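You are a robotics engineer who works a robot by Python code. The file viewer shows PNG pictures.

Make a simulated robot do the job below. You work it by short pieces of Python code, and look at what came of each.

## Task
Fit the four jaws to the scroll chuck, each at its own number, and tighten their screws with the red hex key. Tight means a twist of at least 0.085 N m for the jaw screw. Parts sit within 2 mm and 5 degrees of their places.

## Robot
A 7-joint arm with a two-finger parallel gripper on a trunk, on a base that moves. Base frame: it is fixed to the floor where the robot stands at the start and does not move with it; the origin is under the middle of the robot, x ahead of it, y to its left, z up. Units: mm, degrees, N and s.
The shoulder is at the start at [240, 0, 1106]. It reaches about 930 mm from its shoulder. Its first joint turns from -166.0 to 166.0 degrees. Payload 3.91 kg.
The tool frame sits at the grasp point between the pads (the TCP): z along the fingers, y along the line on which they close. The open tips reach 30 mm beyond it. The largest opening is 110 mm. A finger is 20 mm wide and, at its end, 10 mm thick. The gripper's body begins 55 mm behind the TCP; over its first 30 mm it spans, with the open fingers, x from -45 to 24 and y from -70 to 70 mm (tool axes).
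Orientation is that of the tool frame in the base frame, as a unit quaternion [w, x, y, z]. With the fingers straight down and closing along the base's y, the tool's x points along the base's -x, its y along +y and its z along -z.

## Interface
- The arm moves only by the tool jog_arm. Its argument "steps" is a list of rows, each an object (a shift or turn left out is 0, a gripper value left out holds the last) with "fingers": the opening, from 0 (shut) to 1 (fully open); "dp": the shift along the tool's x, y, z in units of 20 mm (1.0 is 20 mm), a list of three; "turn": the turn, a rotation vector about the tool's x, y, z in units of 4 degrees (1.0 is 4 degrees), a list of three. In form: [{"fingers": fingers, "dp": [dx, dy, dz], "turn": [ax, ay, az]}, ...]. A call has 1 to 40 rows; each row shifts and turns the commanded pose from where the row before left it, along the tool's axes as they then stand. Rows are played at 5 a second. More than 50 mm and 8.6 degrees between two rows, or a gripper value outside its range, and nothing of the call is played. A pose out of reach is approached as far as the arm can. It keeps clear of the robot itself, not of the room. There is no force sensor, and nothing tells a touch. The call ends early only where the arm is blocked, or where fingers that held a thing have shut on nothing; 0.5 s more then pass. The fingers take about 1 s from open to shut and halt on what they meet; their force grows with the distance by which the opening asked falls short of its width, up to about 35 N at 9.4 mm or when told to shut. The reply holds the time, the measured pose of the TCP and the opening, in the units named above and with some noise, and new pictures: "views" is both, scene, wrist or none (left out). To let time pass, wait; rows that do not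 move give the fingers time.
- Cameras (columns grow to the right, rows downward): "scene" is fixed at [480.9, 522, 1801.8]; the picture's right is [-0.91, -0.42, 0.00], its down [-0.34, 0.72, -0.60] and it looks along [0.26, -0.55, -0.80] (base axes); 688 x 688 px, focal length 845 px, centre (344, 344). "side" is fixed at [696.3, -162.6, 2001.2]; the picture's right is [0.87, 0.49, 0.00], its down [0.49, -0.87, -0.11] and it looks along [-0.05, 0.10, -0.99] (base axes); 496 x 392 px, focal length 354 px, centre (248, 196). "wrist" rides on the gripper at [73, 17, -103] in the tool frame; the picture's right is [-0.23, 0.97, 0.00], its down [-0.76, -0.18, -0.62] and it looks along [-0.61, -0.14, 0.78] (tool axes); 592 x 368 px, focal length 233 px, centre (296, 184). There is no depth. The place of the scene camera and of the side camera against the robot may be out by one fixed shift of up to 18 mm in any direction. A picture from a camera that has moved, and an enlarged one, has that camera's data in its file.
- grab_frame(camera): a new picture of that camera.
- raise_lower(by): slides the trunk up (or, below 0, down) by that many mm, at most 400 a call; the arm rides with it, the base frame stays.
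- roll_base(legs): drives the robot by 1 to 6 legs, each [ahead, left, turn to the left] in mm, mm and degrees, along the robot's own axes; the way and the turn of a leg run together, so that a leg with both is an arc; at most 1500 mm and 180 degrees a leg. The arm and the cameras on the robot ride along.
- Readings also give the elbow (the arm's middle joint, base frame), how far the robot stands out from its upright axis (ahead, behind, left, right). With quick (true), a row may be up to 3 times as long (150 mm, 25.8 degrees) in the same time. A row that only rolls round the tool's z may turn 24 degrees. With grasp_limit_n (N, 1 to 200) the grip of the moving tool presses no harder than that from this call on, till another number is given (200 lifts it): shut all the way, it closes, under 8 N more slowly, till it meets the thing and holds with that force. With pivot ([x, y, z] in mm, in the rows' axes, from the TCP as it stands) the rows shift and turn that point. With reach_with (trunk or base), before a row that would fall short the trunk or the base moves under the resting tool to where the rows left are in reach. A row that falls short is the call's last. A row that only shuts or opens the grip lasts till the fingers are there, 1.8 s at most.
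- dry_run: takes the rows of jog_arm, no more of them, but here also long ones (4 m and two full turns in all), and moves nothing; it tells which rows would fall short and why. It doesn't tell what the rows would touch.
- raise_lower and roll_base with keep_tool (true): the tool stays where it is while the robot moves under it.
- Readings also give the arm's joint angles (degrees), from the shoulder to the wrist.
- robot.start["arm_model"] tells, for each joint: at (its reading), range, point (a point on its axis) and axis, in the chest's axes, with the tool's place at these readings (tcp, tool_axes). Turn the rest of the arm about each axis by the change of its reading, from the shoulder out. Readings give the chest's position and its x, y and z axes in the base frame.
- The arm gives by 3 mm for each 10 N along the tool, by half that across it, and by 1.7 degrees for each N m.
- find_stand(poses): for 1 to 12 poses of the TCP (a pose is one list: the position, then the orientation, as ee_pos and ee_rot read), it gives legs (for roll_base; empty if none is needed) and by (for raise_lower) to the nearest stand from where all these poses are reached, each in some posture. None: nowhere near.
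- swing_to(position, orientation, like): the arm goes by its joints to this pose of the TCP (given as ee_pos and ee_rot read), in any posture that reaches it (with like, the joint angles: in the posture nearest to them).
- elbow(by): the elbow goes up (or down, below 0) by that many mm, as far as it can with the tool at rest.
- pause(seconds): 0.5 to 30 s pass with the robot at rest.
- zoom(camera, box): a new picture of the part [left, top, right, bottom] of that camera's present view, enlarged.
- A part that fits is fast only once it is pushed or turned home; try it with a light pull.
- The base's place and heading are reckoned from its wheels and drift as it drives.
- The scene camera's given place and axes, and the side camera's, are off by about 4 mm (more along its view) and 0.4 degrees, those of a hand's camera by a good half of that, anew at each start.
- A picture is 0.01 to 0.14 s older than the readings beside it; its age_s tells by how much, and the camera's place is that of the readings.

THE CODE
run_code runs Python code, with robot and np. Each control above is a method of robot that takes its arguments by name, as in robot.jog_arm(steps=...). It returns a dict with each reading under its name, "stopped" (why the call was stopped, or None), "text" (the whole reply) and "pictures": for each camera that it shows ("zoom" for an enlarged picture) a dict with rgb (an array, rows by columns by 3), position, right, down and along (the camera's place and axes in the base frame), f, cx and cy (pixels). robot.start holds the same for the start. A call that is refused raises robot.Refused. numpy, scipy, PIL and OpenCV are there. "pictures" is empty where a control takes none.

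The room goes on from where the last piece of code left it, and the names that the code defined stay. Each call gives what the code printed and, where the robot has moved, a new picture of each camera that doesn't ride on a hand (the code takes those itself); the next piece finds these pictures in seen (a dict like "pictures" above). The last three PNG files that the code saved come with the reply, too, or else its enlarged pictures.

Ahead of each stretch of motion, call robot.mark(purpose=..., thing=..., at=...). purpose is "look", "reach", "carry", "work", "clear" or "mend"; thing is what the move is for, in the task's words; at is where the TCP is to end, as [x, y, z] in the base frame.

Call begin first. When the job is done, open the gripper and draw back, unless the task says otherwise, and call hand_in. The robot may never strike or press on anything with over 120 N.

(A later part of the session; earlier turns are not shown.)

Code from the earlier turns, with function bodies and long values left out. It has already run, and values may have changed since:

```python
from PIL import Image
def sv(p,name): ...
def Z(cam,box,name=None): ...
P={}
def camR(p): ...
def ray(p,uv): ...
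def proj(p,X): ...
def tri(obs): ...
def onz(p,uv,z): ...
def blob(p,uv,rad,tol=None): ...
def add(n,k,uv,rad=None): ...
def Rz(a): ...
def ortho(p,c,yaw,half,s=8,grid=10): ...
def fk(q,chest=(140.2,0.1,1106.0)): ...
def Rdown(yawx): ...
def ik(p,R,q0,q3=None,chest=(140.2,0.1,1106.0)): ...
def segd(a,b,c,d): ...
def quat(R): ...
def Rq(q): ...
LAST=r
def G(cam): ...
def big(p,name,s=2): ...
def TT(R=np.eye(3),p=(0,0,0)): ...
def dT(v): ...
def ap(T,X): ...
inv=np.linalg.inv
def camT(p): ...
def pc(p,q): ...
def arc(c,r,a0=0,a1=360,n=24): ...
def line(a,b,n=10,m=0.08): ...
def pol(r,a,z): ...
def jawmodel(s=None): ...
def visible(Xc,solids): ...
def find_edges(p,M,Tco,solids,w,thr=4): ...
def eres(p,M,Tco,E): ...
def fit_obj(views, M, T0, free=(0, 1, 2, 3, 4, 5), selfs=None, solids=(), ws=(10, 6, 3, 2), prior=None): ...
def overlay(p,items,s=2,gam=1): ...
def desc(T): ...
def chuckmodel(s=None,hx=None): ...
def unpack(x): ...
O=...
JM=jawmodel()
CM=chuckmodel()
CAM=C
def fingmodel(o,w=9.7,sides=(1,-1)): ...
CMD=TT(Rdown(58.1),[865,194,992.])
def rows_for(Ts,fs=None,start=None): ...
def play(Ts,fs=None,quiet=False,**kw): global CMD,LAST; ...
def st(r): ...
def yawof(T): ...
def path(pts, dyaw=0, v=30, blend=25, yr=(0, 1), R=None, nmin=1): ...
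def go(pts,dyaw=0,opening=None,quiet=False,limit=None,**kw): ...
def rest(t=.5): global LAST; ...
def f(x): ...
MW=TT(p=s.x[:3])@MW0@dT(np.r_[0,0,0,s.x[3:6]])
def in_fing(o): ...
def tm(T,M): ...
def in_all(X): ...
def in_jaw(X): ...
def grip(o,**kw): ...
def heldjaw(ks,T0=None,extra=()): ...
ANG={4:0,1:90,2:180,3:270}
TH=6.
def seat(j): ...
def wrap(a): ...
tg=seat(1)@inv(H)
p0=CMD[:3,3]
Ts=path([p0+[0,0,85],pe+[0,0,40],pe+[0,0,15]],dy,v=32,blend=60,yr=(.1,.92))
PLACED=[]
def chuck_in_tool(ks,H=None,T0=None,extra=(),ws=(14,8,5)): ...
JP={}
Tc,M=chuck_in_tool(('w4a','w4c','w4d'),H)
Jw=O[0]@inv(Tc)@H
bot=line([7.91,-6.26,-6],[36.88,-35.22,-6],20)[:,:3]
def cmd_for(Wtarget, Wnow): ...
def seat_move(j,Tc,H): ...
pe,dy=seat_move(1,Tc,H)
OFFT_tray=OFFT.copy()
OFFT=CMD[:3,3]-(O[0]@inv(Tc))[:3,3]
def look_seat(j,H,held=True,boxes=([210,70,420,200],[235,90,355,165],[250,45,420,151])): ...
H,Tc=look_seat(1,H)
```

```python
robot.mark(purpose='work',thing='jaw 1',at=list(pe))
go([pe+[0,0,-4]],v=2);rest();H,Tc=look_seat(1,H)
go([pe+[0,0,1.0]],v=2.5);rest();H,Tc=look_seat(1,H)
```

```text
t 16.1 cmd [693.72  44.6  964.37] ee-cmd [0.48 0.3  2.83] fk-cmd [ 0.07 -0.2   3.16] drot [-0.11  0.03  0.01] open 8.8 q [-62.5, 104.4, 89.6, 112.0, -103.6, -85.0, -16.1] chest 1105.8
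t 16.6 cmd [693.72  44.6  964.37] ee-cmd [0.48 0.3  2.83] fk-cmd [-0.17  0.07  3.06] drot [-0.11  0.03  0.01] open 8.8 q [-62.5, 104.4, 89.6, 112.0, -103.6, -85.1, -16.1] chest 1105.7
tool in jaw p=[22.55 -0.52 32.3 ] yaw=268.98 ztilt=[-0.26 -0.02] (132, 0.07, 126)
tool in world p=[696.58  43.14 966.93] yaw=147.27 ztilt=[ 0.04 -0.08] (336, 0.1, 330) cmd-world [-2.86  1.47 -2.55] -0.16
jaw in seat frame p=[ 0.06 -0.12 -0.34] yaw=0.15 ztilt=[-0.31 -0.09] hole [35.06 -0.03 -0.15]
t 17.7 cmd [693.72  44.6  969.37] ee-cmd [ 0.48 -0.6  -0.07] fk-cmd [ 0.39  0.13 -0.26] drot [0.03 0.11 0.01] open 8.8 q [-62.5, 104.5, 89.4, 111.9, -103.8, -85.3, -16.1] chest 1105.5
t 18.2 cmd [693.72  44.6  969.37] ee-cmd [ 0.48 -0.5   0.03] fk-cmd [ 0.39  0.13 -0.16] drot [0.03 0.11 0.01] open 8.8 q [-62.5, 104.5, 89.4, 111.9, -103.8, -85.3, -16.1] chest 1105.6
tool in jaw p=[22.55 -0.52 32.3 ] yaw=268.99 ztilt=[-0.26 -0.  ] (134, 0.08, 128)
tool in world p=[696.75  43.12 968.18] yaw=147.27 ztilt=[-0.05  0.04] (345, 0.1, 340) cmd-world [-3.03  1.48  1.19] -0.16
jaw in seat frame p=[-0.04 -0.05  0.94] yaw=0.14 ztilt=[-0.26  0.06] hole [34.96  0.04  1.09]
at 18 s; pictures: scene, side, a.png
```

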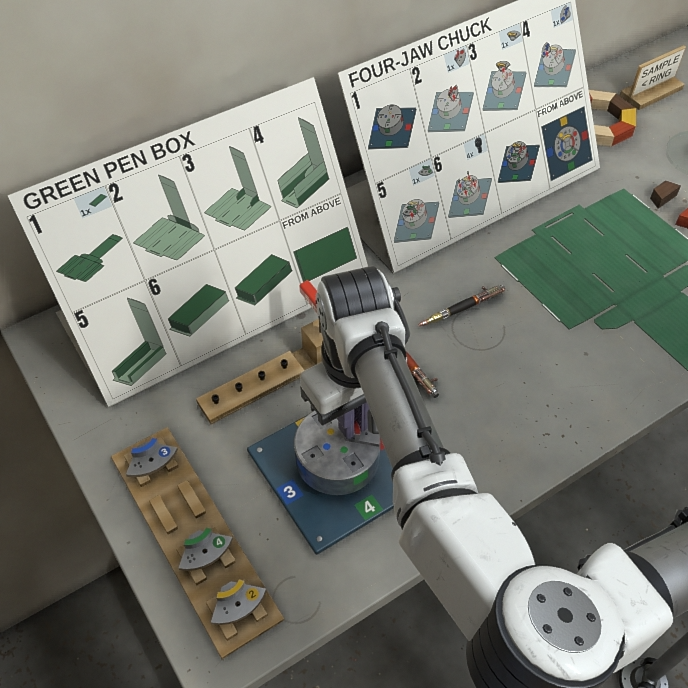

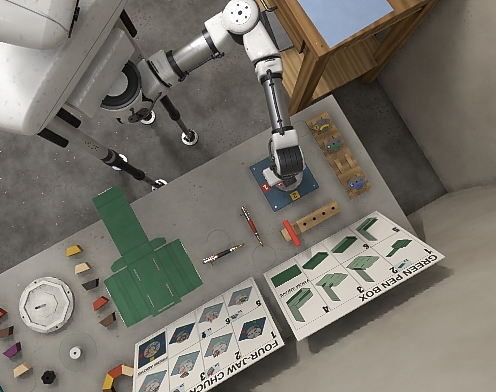

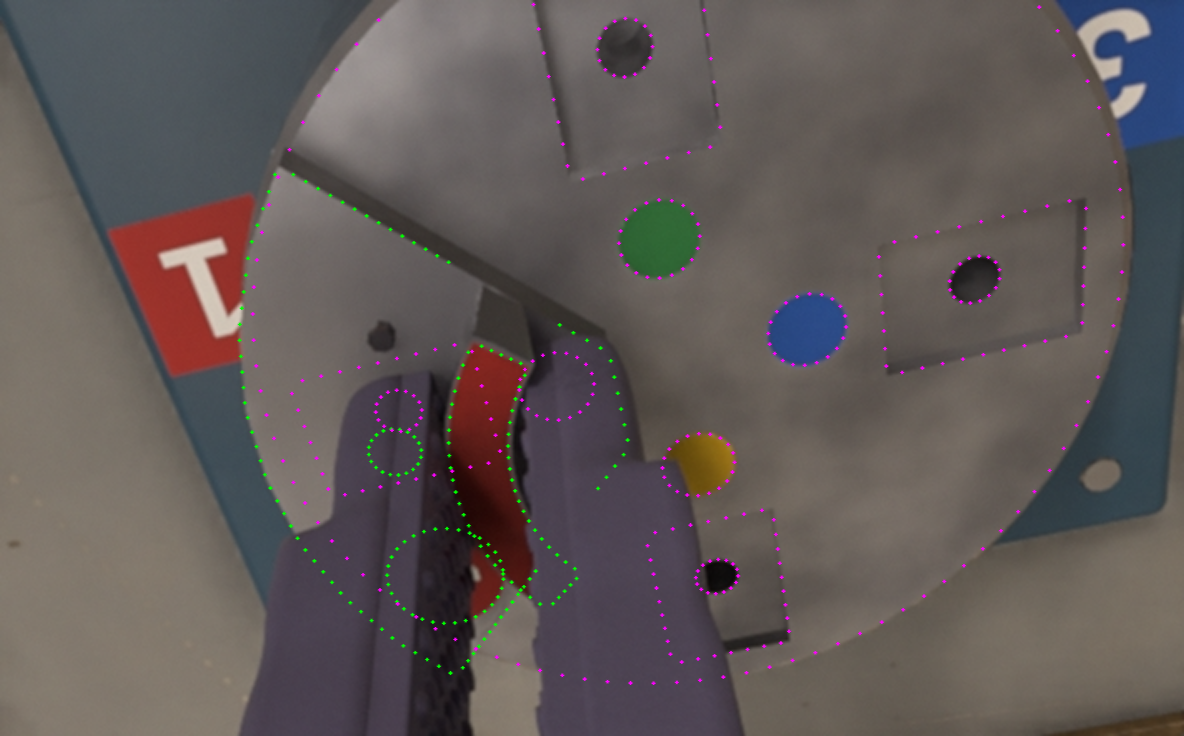

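```python
go([pe+[0,0,-2.0]],v=2)
def release_and_go(pts,dyaw,o=24,thing='',nxt='',at=None,**kw):
    robot.mark(purpose='clear',thing=thing,at=list(CMD[:3,3]));grip(o,quiet=True)
    robot.mark(purpose='reach',thing=nxt,at=list(at));return go(pts,dyaw,**kw)
g=ap(O[2],[22.6,0,31.6])+OFFT_tray;p0=CMD[:3,3].copy()
release_and_go([p0+[0,0,45],g+[0,0,65],g+[0,0,18]],wrap(58.1-yawof(CMD)),24,'jaw 1','jaw 2',g,v=34,blend=40,yr=(.12,.9));rest()
P['s6']=Z('scene',[280,385,395,500]);P['d6']=Z('side',[246,141,328,207])
def placed_fit(j,ks):
    others=[(in_jaw,JP[i]) for i in PLACED if i!=j]
    T,e=fit_obj([(P[k],CAM[k[0]]) for k in ks],JM,seat(j),(0,1,2,5) if len(ks)>1 else (0,1,5),in_jaw,others,ws=(4,3,2));D=inv(seat(j))@T;print('placed',j,desc(D),'hole',ap(D,[35,0,0]),e);return T
def tray_look(j):
    P['ta']=Z('wrist',[190,65,390,189]);P['tb']=Z('wrist',[240,90,360,165]);so=[(in_fing(LAST['opening']),np.eye(4))];V=[(P[k],MW) for k in('ta','tb')]
    T,e=fit_obj(V,JM,inv(CMD)@TT(p=OFFT_tray)@O[j],(0,1,2,5),in_jaw,so,ws=(16,10,6,3));T,e=fit_obj(V,JM,T,range(6),in_jaw,so,ws=(5,3,2))
    W=O[j]@inv(T);print('tool in jaw',desc(inv(T)),e,'cmd-world',CMD[:3,3]-W[:3,3])
    Image.fromarray(overlay(P['ta'],[ap(inv(MW)@T,JM[:,:3])])).save('a.png');return W
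W=tray_look(2)
JP[1]=placed_fit(1,('s6','d6'));PLACED=[1];sv(P['s6'],'b.png')
```

```text
t 18.8 cmd [693.72  44.6  966.37] ee-cmd [-0.22  1.    2.73] fk-cmd [ 0.12 -0.21  1.27] drot [-0.11  0.03  0.01] open 8.8 q [-62.5, 105.1, 90.1, 112.0, -104.1, -84.3, -15.9] chest 1106.1
t 23.6 cmd [740.43 268.59 929.77] ee-cmd [ 1.57 -0.09 -0.97] fk-cmd [ 0.18  0.57 -0.48] drot [-0.31  0.09 -0.05] open 23.9 q [-72.1, 93.2, 89.2, 87.4, -93.4, -90.9, 106.5] chest 1105.8
t 24.1 cmd [740.43 268.59 929.77] ee-cmd [ 1.47 -0.09 -0.67] fk-cmd [ 0.08  0.57 -0.48] drot [-0.16  0.04  0.15] open 23.9 q [-72.1, 93.2, 89.2, 87.4, -93.4, -90.9, 106.4] chest 1105.8
tool in jaw p=[22.67 -0.6  49.33] yaw=270.16 ztilt=[-0.31  0.3 ] (268, 0.23, 262) cmd-world [-2.61  1.41  1.68]
placed 1 p=[-0.3  -0.04 -0.01] yaw=0.02 ztilt=[0. 0.] hole [34.7  -0.03 -0.01] (363, 0.1, 362)
at 24 s; pictures: scene, side, a.png, b.png
```

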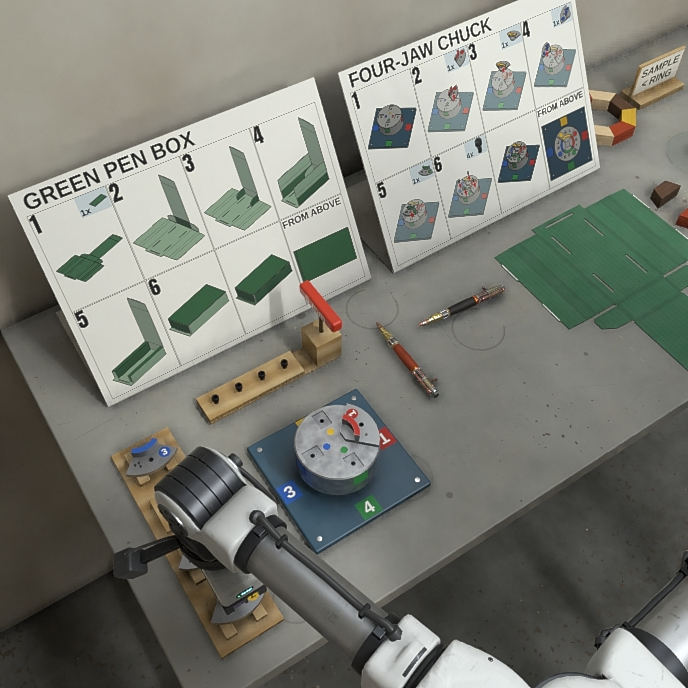

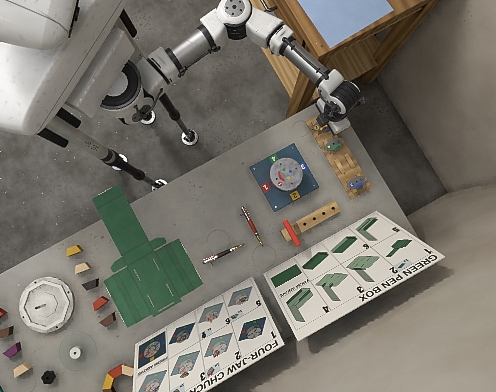

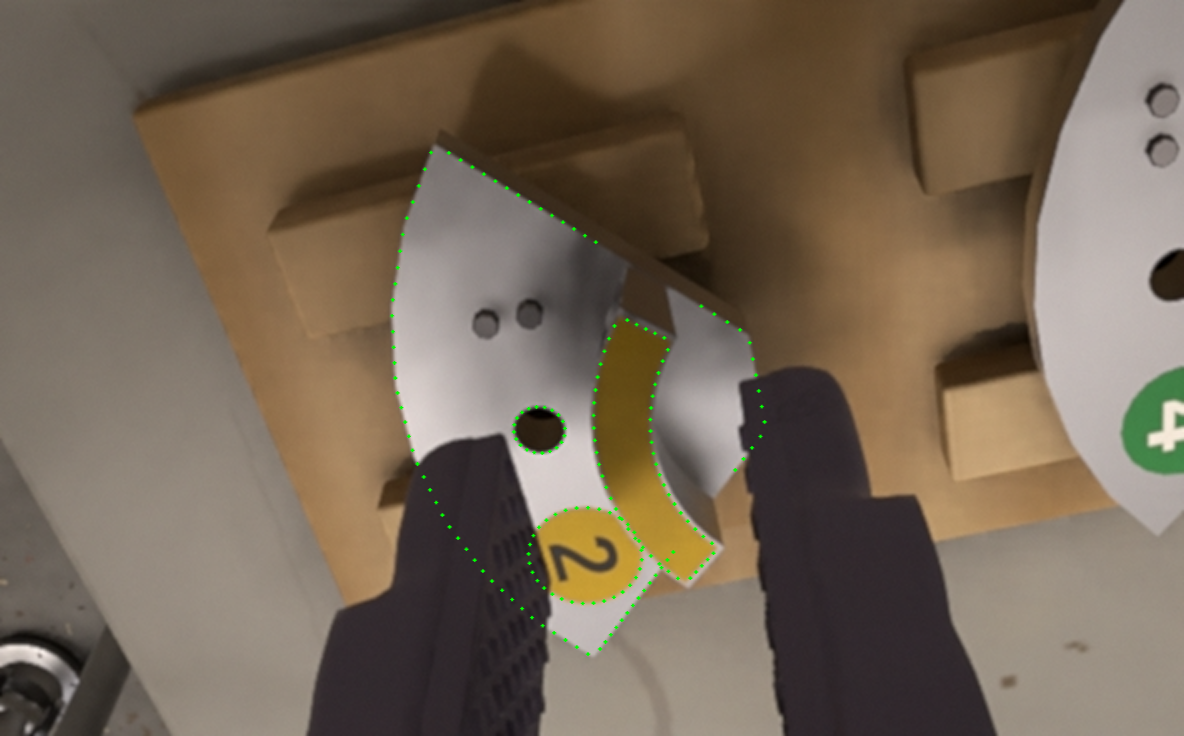

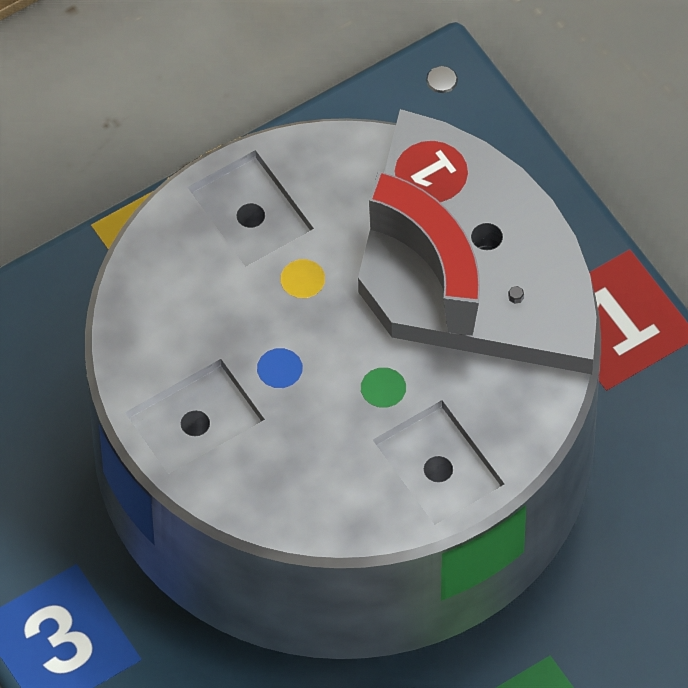

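```python
def pick_jaw(j,W,side=270):
    g=CMD[:3,3]+ap(O[j],[22.6,0,31.6])-W[:3,3]
    robot.mark(purpose='reach',thing=f'jaw {j}',at=list(g))
    Ts=path([g],v=8);play(Ts+[Ts[-1]],[None]*len(Ts)+[0])
    assert 7.5<LAST['opening']<10.5
    P['xa']=Z('wrist',[190,75,400,205]);P['xb']=Z('wrist',[235,90,355,165])
    return heldjaw(('xa','xb'),inv(TT(Rdown(side),[22.6,0,32.0])))
def carry_jaw(j,H,turn):
    tg=seat(j)@inv(H);pe=tg[:3,3]+OFFT;dy=turn+wrap(yawof(tg)-yawof(CMD)-turn)
    robot.mark(purpose='carry',thing=f'jaw {j}',at=list(pe));p0=CMD[:3,3]
    Ts=path([p0+[0,0,100],pe+[0,0,55],pe+[0,0,16]],dy,v=32,blend=55,yr=(.08,.9))
    t=robot.dry_run(steps=rows_for(Ts))['text'];assert 'every row' in t,t
    play(Ts);rest()
H=pick_jaw(2,W);carry_jaw(2,H,180)
H,Tc=look_seat(2,H)
```

```text
t 25.7 cmd [740.17 268.05 912.04] ee-cmd [ 0.23 -0.75 -1.24] fk-cmd [-0.16  0.4  -0.44] drot [-0.16  0.04  0.15] open 9.0 q [-72.2, 91.7, 90.2, 87.8, -91.9, -89.8, 106.2] chest 1105.8
tool in jaw p=[22.61  0.44 31.58] yaw=271.51 ztilt=[-0.44  0.14] (143, 0.11, 140)
t 33.1 cmd [725.32  51.86 983.71] ee-cmd [ 0.48 -1.26 -0.41] fk-cmd [-0.4  -1.94 -0.55] drot [0.1  0.06 0.1 ] open 8.9 q [-59.4, 105.5, 89.8, 105.0, -105.1, -86.3, -104.7] chest 1106.4
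t 33.6 cmd [725.32  51.86 983.71] ee-cmd [ 0.58 -1.16 -0.21] fk-cmd [-0.4  -1.94 -0.55] drot [0.1  0.06 0.1 ] open 8.9 q [-59.4, 105.5, 89.8, 105.0, -105.1, -86.3, -104.7] chest 1106.4
tool in jaw p=[22.64  0.42 31.49] yaw=271.26 ztilt=[-0.36  0.26] (137, 0.13, 133)
tool in world p=[727.6  49.1 982.1] yaw=239.77 ztilt=[-0.14  0.18] (521, 0.12, 510) cmd-world [-2.27  2.76  1.61] -0.13
jaw in seat frame p=[ 0.01 -1.67 15.71] yaw=0.38 ztilt=[-0.14  0.18] hole [35.01 -1.44 15.79]
at 34 s; pictures: scene, side, a.png
```

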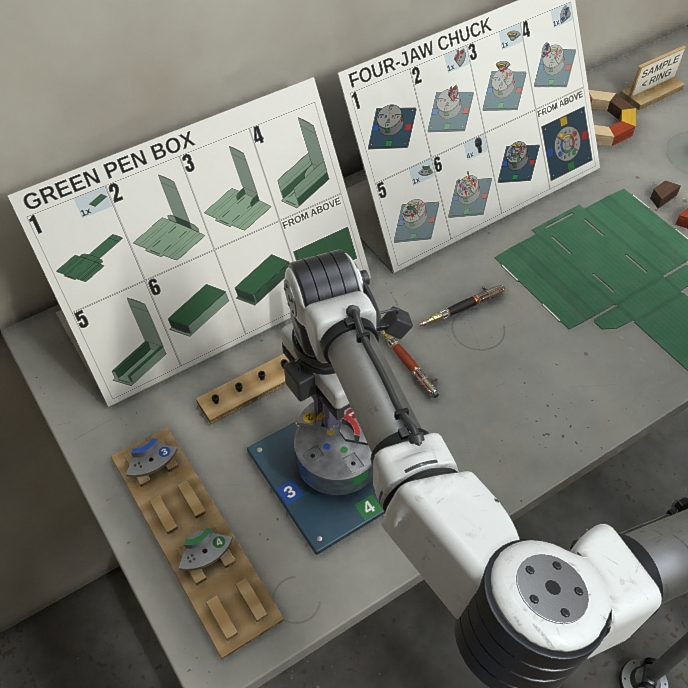

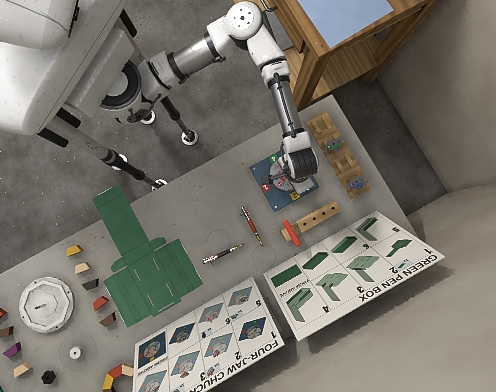

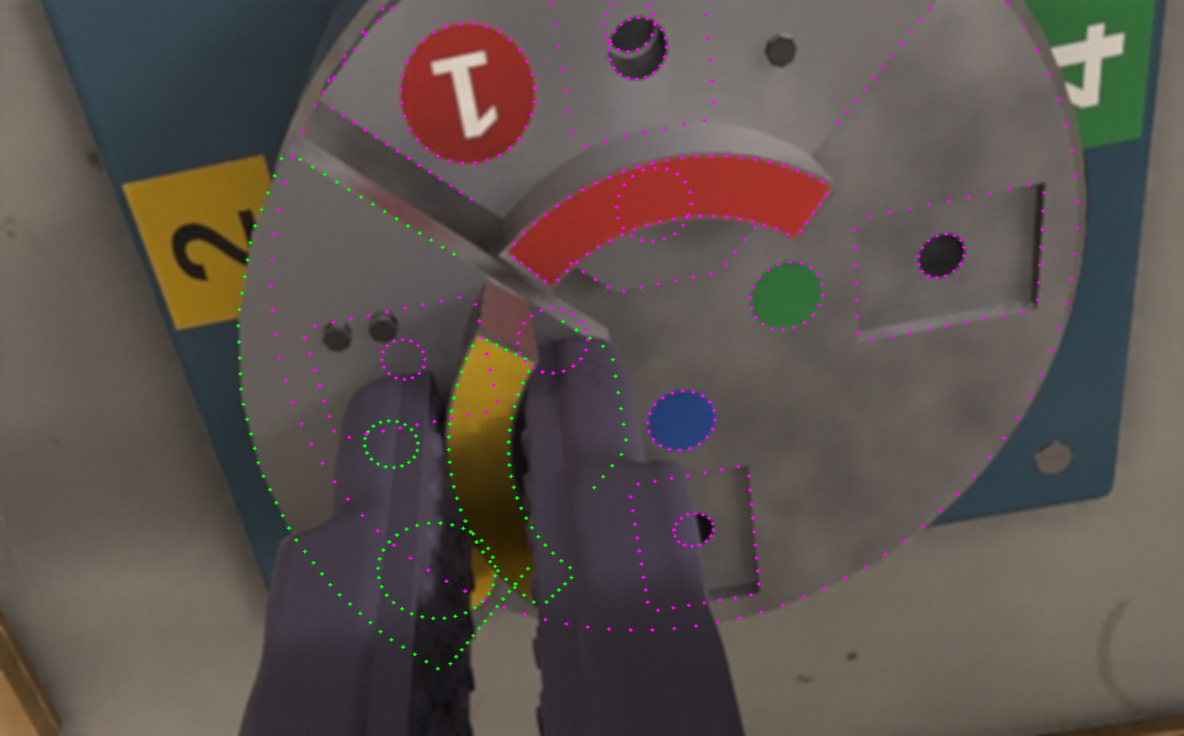

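```python
pe,dy=seat_move(2,Tc,H)
go([pe+[0,0,12],pe+[0,0,5]],dy,v=4,blend=2);H,Tc=look_seat(2,H)
P['s7']=Z('scene',[280,385,395,500]);Jw=O[0]@inv(Tc)@H
Image.fromarray(overlay(P['s7'],[ap(inv(CAM['s'])@Jw,JM[:,:3])])[:800]).save('b.png')
```

```text
t 34.6 cmd [726.12  53.19 972.91] ee-cmd [ 0.98 -1.19 -0.31] fk-cmd [-0.54  0.88 -0.63] drot [-0.01  0.26 -0.19] open 8.9 q [-59.4, 105.5, 91.2, 104.9, -104.8, -85.1, -103.8] chest 1104.6
tool in jaw p=[22.64  0.37 31.64] yaw=271.34 ztilt=[-0.43  0.13] (138, 0.11, 132)
tool in world p=[729.18  51.26 971.03] yaw=239.26 ztilt=[-0.22  0.16] (504, 0.13, 494) cmd-world [-3.07  1.93  1.89] 0.0
jaw in seat frame p=[0.23 1.31 4.48] yaw=359.78 ztilt=[-0.16  0.11] hole [35.23  1.18  4.58]
at 35 s; pictures: scene, side, a.png, b.png
```

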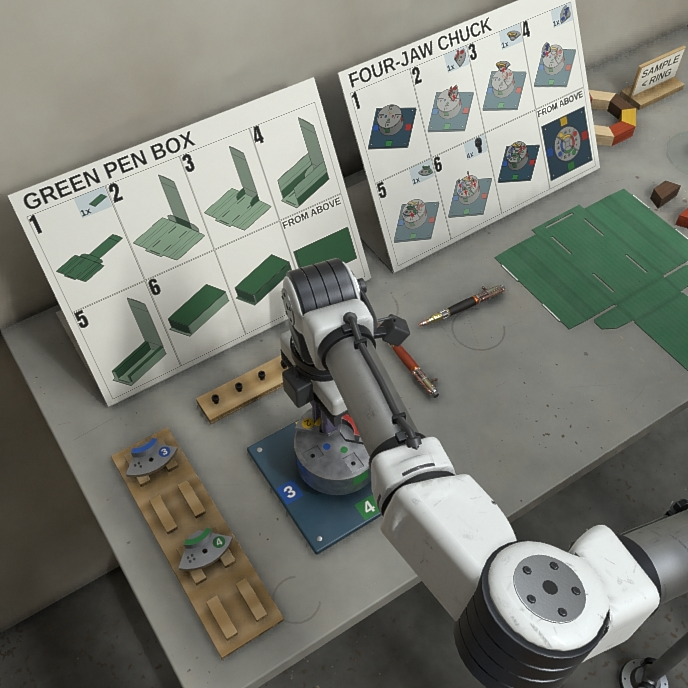

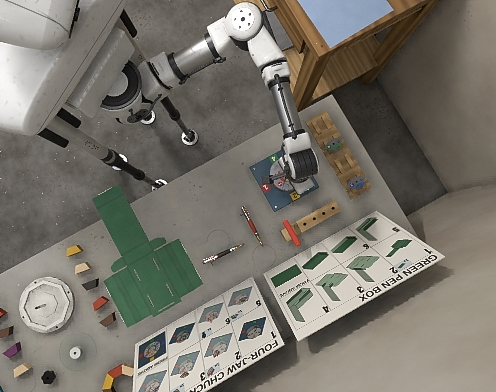

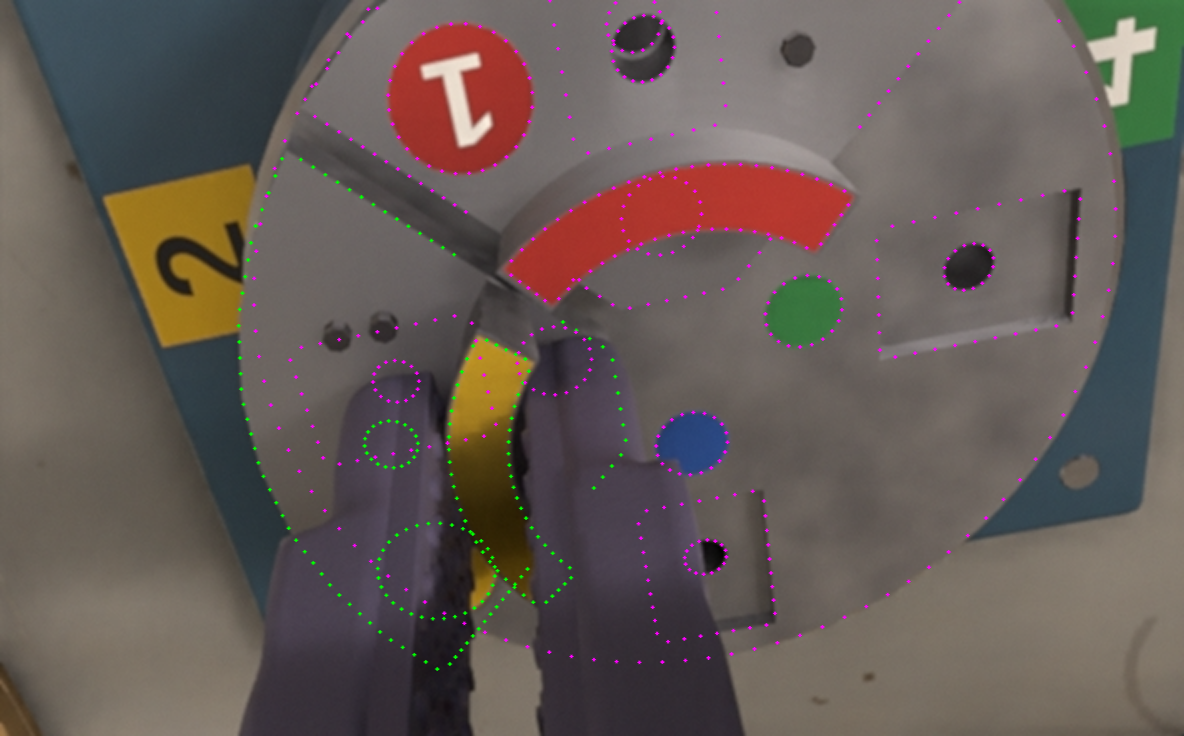

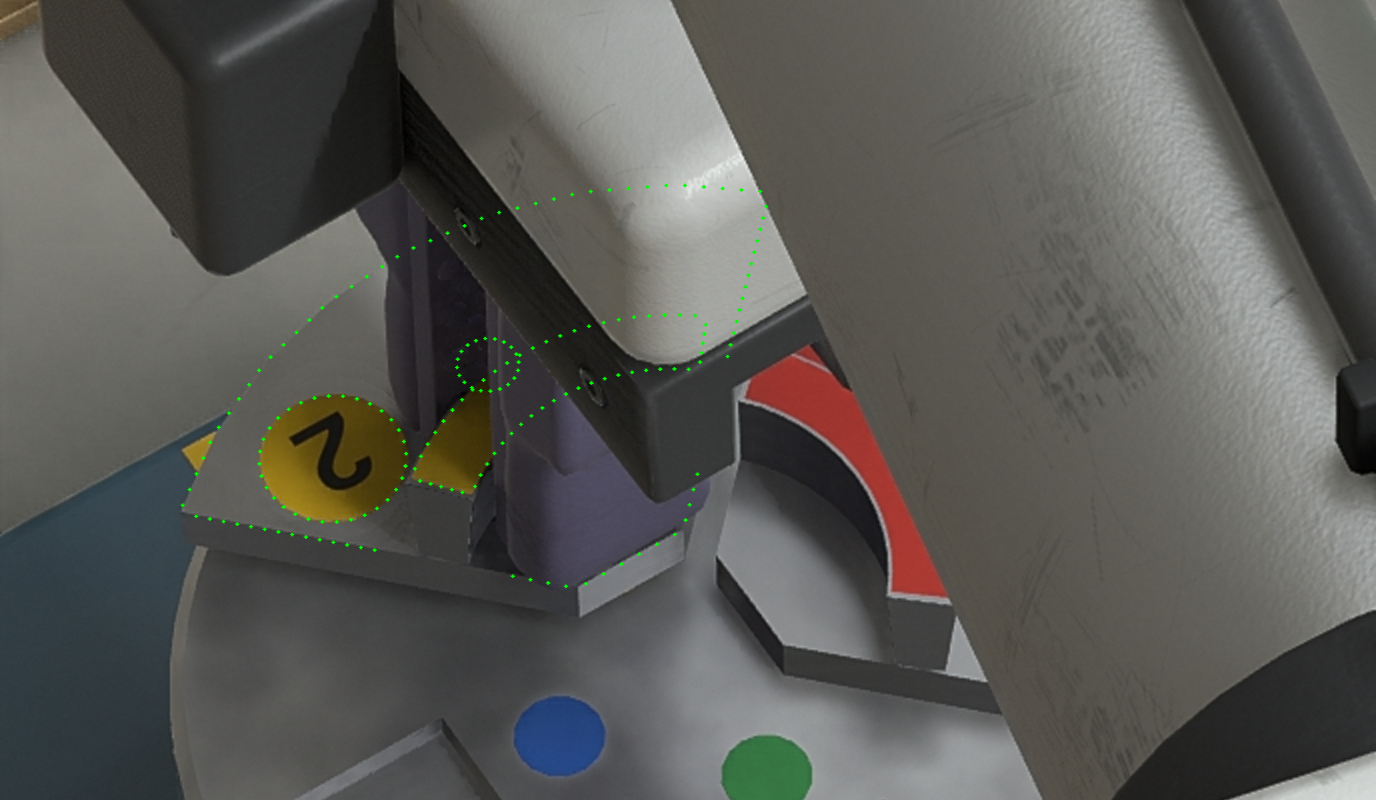

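```python
rest(.5);H,Tc=look_seat(2,H)
rest(1.5);H,Tc=look_seat(2,H)
```

```text
t 35.1 cmd [726.12  53.19 972.91] ee-cmd [ 0.88 -1.19 -0.11] fk-cmd [-0.39  0.63 -0.53] drot [ 0.1   0.06 -0.19] open 8.9 q [-59.4, 105.5, 91.2, 104.9, -104.8, -85.0, -103.8] chest 1104.7
tool in jaw p=[22.64  0.4  31.64] yaw=271.36 ztilt=[-0.44  0.04] (136, 0.11, 132)
tool in world p=[729.06  51.28 971.24] yaw=239.27 ztilt=[-0.16  0.14] (500, 0.15, 488) cmd-world [-2.94  1.91  1.68] -0.01
jaw in seat frame p=[0.15 1.31 4.67] yaw=359.77 ztilt=[-0.23 -0.  ] hole [35.15  1.17  4.81]
t 36.6 cmd [726.12  53.19 972.91] ee-cmd [ 0.98 -1.19 -0.01] fk-cmd [-0.39  0.63 -0.53] drot [ 0.1   0.06 -0.19] open 8.9 q [-59.4, 105.5, 91.2, 104.9, -104.8, -85.0, -103.8] chest 1104.7
tool in jaw p=[22.64  0.39 31.65] yaw=271.36 ztilt=[-0.43  0.07] (137, 0.11, 132)
tool in world p=[729.1   51.27 971.26] yaw=239.27 ztilt=[-0.15  0.15] (501, 0.14, 493) cmd-world [-2.98  1.92  1.65] -0.01
jaw in seat frame p=[0.18 1.32 4.69] yaw=359.78 ztilt=[-0.22  0.02] hole [35.18  1.19  4.82]
at 37 s; pictures: scene, side, a.png
```

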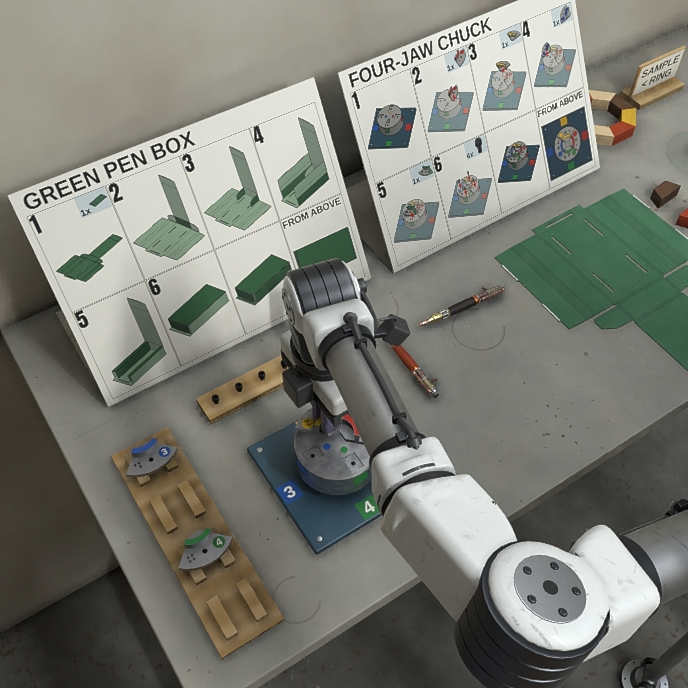

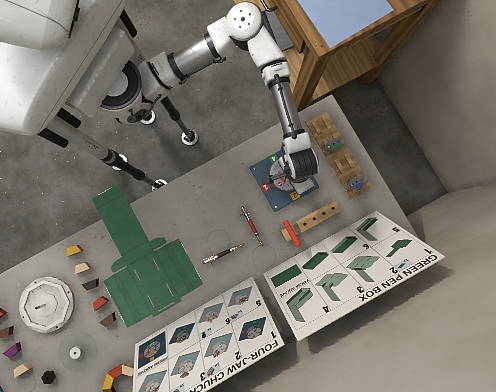

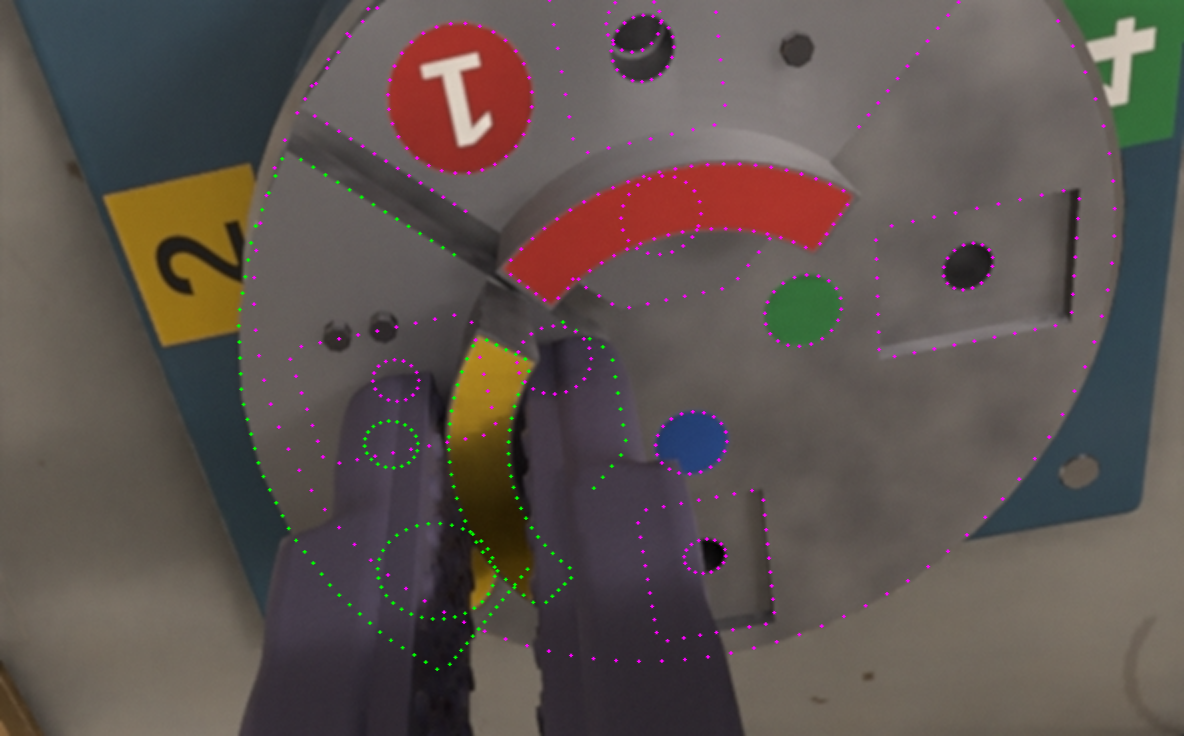

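```python
pe,dy=seat_move(2,Tc,H)
R1=Rz(dy)@CMD[:3,:3]
play([TT(R1,pe+[0,0,z]) for z in (4.2,3.6,2.6,1.2,-.3)]);H,Tc=look_seat(2,H)
```

```text
t 37.9 cmd [725.29  52.25 967.79] ee-cmd [-0.19  0.05 -0.59] fk-cmd [-0.82  0.76 -0.33] drot [ 0.    0.   -0.41] open 8.9 q [-59.5, 105.1, 91.5, 105.4, -104.3, -84.6, -104.2] chest 1104.6
tool in jaw p=[22.64  0.44 31.52] yaw=271.32 ztilt=[-0.38  0.1 ] (137, 0.12, 124)
tool in world p=[728.09  50.52 966.59] yaw=239.28 ztilt=[-0.09  0.12] (498, 0.15, 486) cmd-world [-2.8   1.73  1.21] 0.21
jaw in seat frame p=[-0.28  0.07  0.13] yaw=359.82 ztilt=[-0.23  0.05] hole [34.72 -0.04  0.27]
at 38 s; pictures: scene, side, a.png
```

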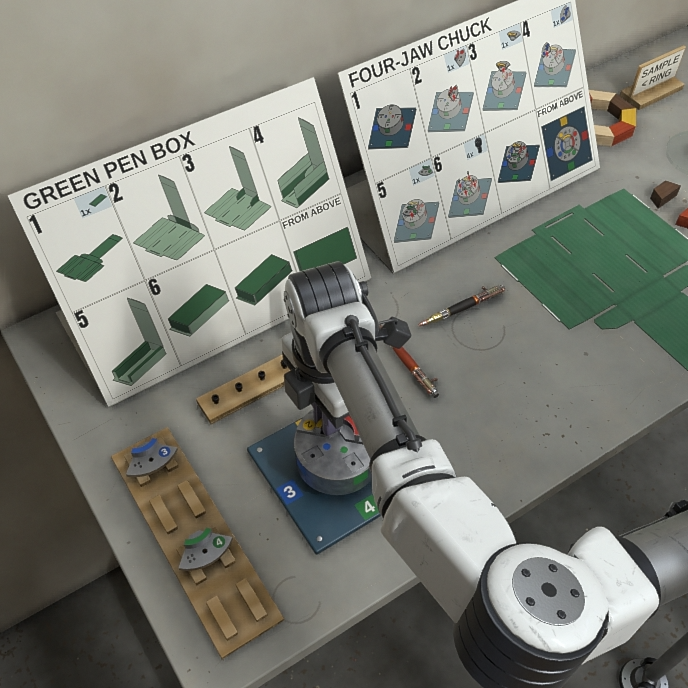

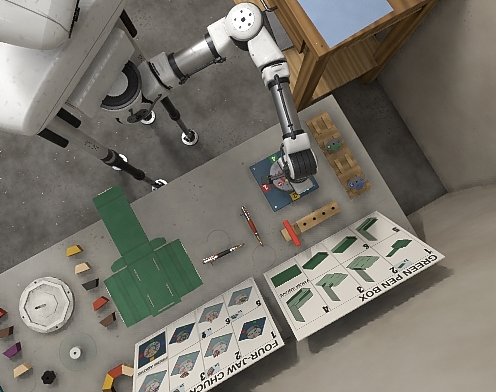

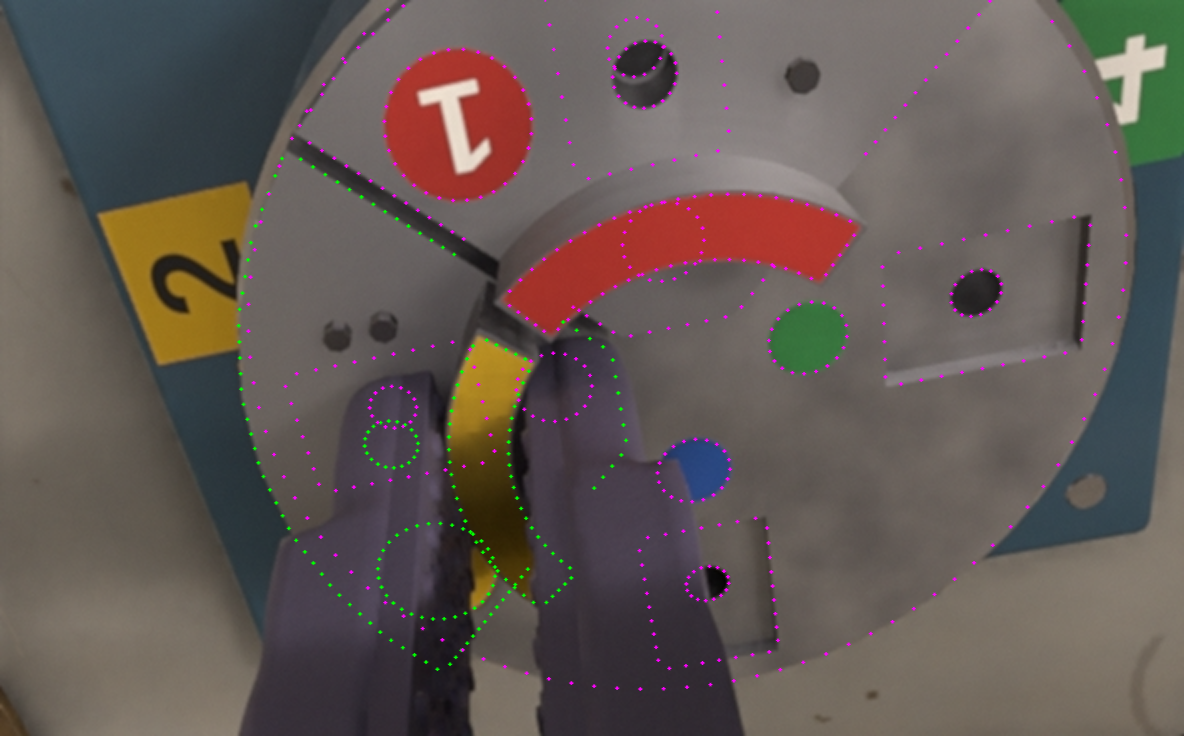

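```python
robot.mark(purpose='work',thing='jaw 2',at=list(pe))
go([CMD[:3,3]+[0,0,-2.0]],v=2)
OFFT_tray=np.array([-2.5,1.8,1.45]);OFFT=np.array([-2.85,1.7,1.3])
g=ap(O[3],[22.6,0,31.6])+OFFT_tray;p0=CMD[:3,3].copy()
pts=[p0+[0,0,45],g+[0,0,60],g+[0,0,18]];dy=wrap(238.1-yawof(CMD))
t=robot.dry_run(steps=rows_for(path(pts,dy,v=36,blend=40)))['text'];assert 'every row' in t,t
release_and_go(pts,dy,24,'jaw 2','jaw 3',g,v=36,blend=40,yr=(.12,.9))
P['s6']=Z('scene',[280,385,395,500]);P['d6']=Z('side',[246,141,328,207])
W=tray_look(3)
JP[2]=placed_fit(2,('s6','d6'));PLACED=[1,2];sv(P['s6'],'b.png')
```

```text
t 38.4 cmd [725.29  52.25 965.79] ee-cmd [-0.29  0.05  1.11] fk-cmd [-0.84  1.5   1.21] drot [ 0.06 -0.1  -0.41] open 8.9 q [-59.5, 105.1, 91.6, 105.4, -104.1, -84.6, -104.2] chest 1104.8
t 41.9 cmd [928.72 154.77 929.81] ee-cmd [-0.02 -1.17  0.19] fk-cmd [ 0.85  0.53 -0.27] drot [-0.21  0.14  0.05] open 23.8 q [-30.2, 94.7, 97.0, 35.2, -98.6, -90.0, -62.9] chest 1105.2
tool in jaw p=[22.43 -0.43 50.46] yaw=90.06 ztilt=[-0.08  0.21] (312, 0.24, 306) cmd-world [-2.87  1.53  0.59]
placed 2 p=[-0.21 -0.06  0.77] yaw=0.11 ztilt=[0. 0.] hole [34.79  0.01  0.77] (213, 0.08, 200)
at 42 s; pictures: scene, side, a.png, b.png
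```

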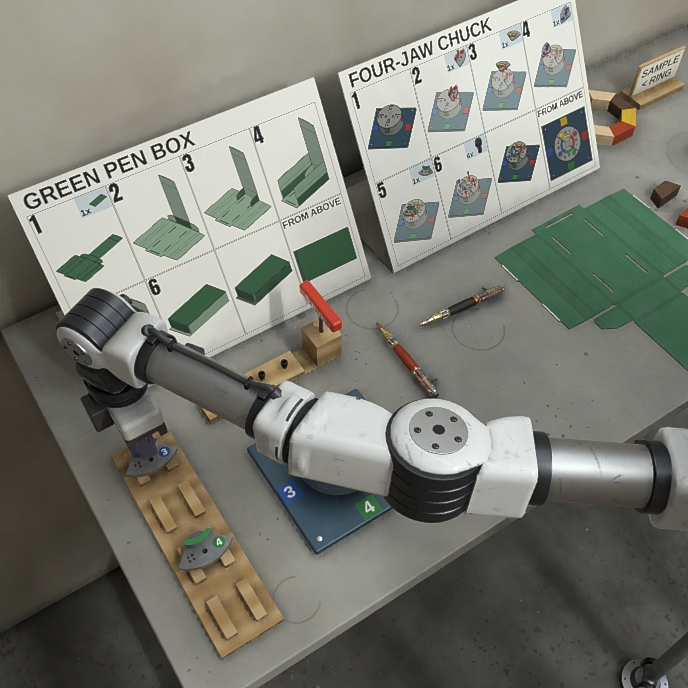

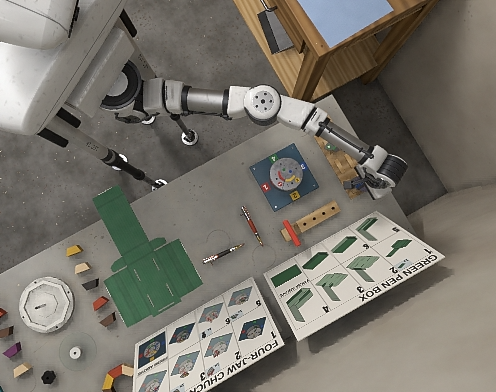

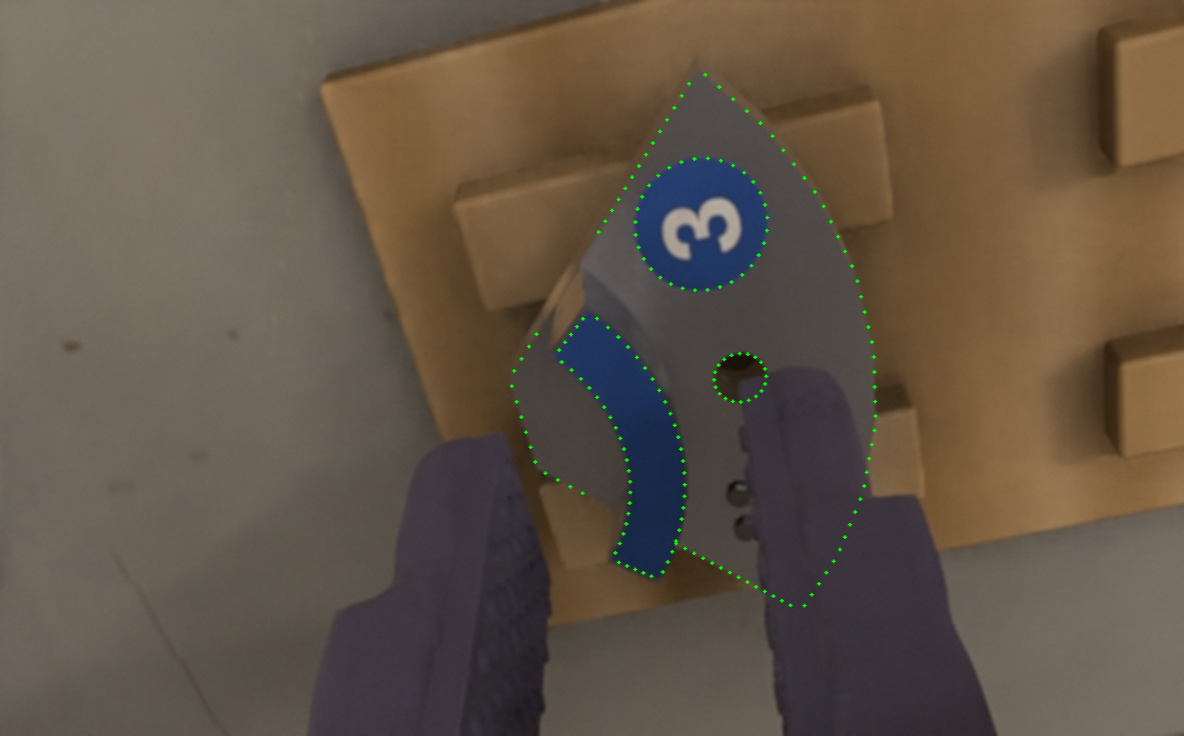

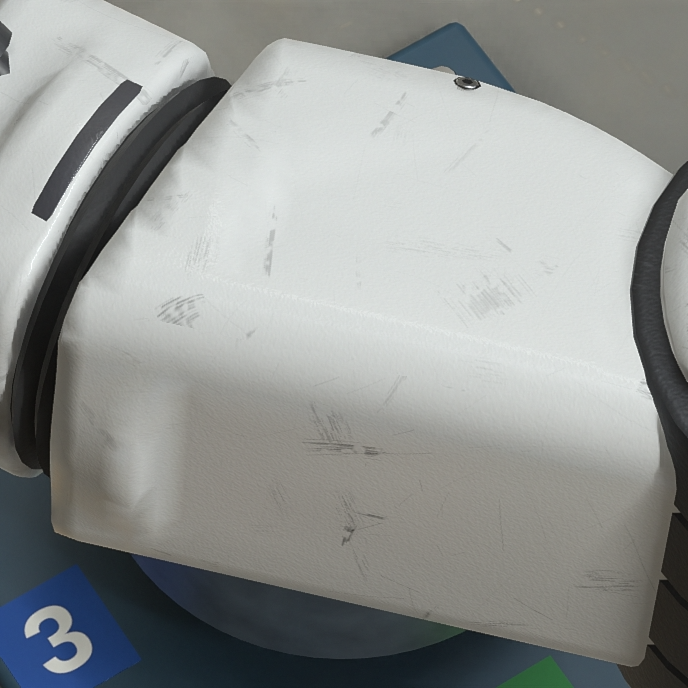

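```python
JP[2]=placed_fit(2,('d6',))
def wbox(Xtool,w):
    c=pc(P['w4'],ap(inv(MW),Xtool));h=w*368/592
    l=int(np.clip(c[0]-w/2,0,592-w));t=int(np.clip(c[1]-h/2,0,368-h));return [l,t,l+int(w),t+int(round(h))]
def look_seat(j,H):
    c=ap(inv(CMD)@TT(p=OFFT)@O[0],[0,0,6])
    for k,b in zip('abc',(wbox(c,220),wbox(ap(H,[28,0,0])+[8,0,0],125),wbox(c+[22,0,0],180))):P['x'+k]=Z('wrist',b)
    H=heldjaw(('xa','xb'),H);Tc,M=chuck_in_tool(('xa','xc'),H)
    D=inv(seat(j))@O[0]@inv(Tc)@H;print('jaw in seat frame',desc(D),'hole',ap(D,[35,0,0]))
    Image.fromarray(overlay(P['xa'],[ap(inv(MW)@H,JM[:,:3]),ap(inv(MW)@Tc,M[:,:3])])).save('a.png');return H,Tc
H=pick_jaw(3,W,90);carry_jaw(3,H,-90)
H,Tc=look_seat(3,H)
```

```text
placed 2 p=[-0.27  0.07  0.  ] yaw=0.15 ztilt=[0. 0.] hole [34.73  0.16  0.  ] (191, 0.07, 191)
t 43.7 cmd [928.34 154.49 910.95] ee-cmd [ 1.06 -0.29 -1.15] fk-cmd [ 1.64  0.14 -1.31] drot [-0.27  0.24  0.05] open 9.1 q [-30.3, 93.0, 96.9, 35.5, -97.6, -88.6, -63.1] chest 1105.2
tool in jaw p=[22.5  -0.49 30.64] yaw=89.26 ztilt=[0.01 0.51] (218, 0.22, 212)
t 47.7 cmd [718.41  82.42 982.79] ee-cmd [ 0.49  1.08 -2.49] fk-cmd [-0.22  0.62 -1.37] drot [-0.08  0.14 -0.03] open 9.0 q [-63.2, 100.8, 86.3, 105.2, -101.5, -90.9, -9.9] chest 1105.4
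t 48.2 cmd [718.41  82.42 982.79] ee-cmd [ 0.49  0.98 -2.19] fk-cmd [-0.46  0.35 -1.37] drot [-0.19  0.17 -0.03] open 9.0 q [-63.2, 100.8, 86.3, 105.2, -101.6, -90.9, -9.9] chest 1105.4
tool in jaw p=[22.41 -0.46 30.57] yaw=89.21 ztilt=[0.18 0.4 ] (221, 0.19, 217)
tool in world p=[721.57  81.22 980.32] yaw=147.68 ztilt=[-0.02  0.06] (479, 0.15, 473) cmd-world [-3.16  1.2   2.46] -0.28
jaw in seat frame p=[ 0.6  -0.36 14.95] yaw=0.34 ztilt=[0.13 0.35] hole [35.6  -0.15 14.87]
at 48 s; pictures: scene, side, a.png
```

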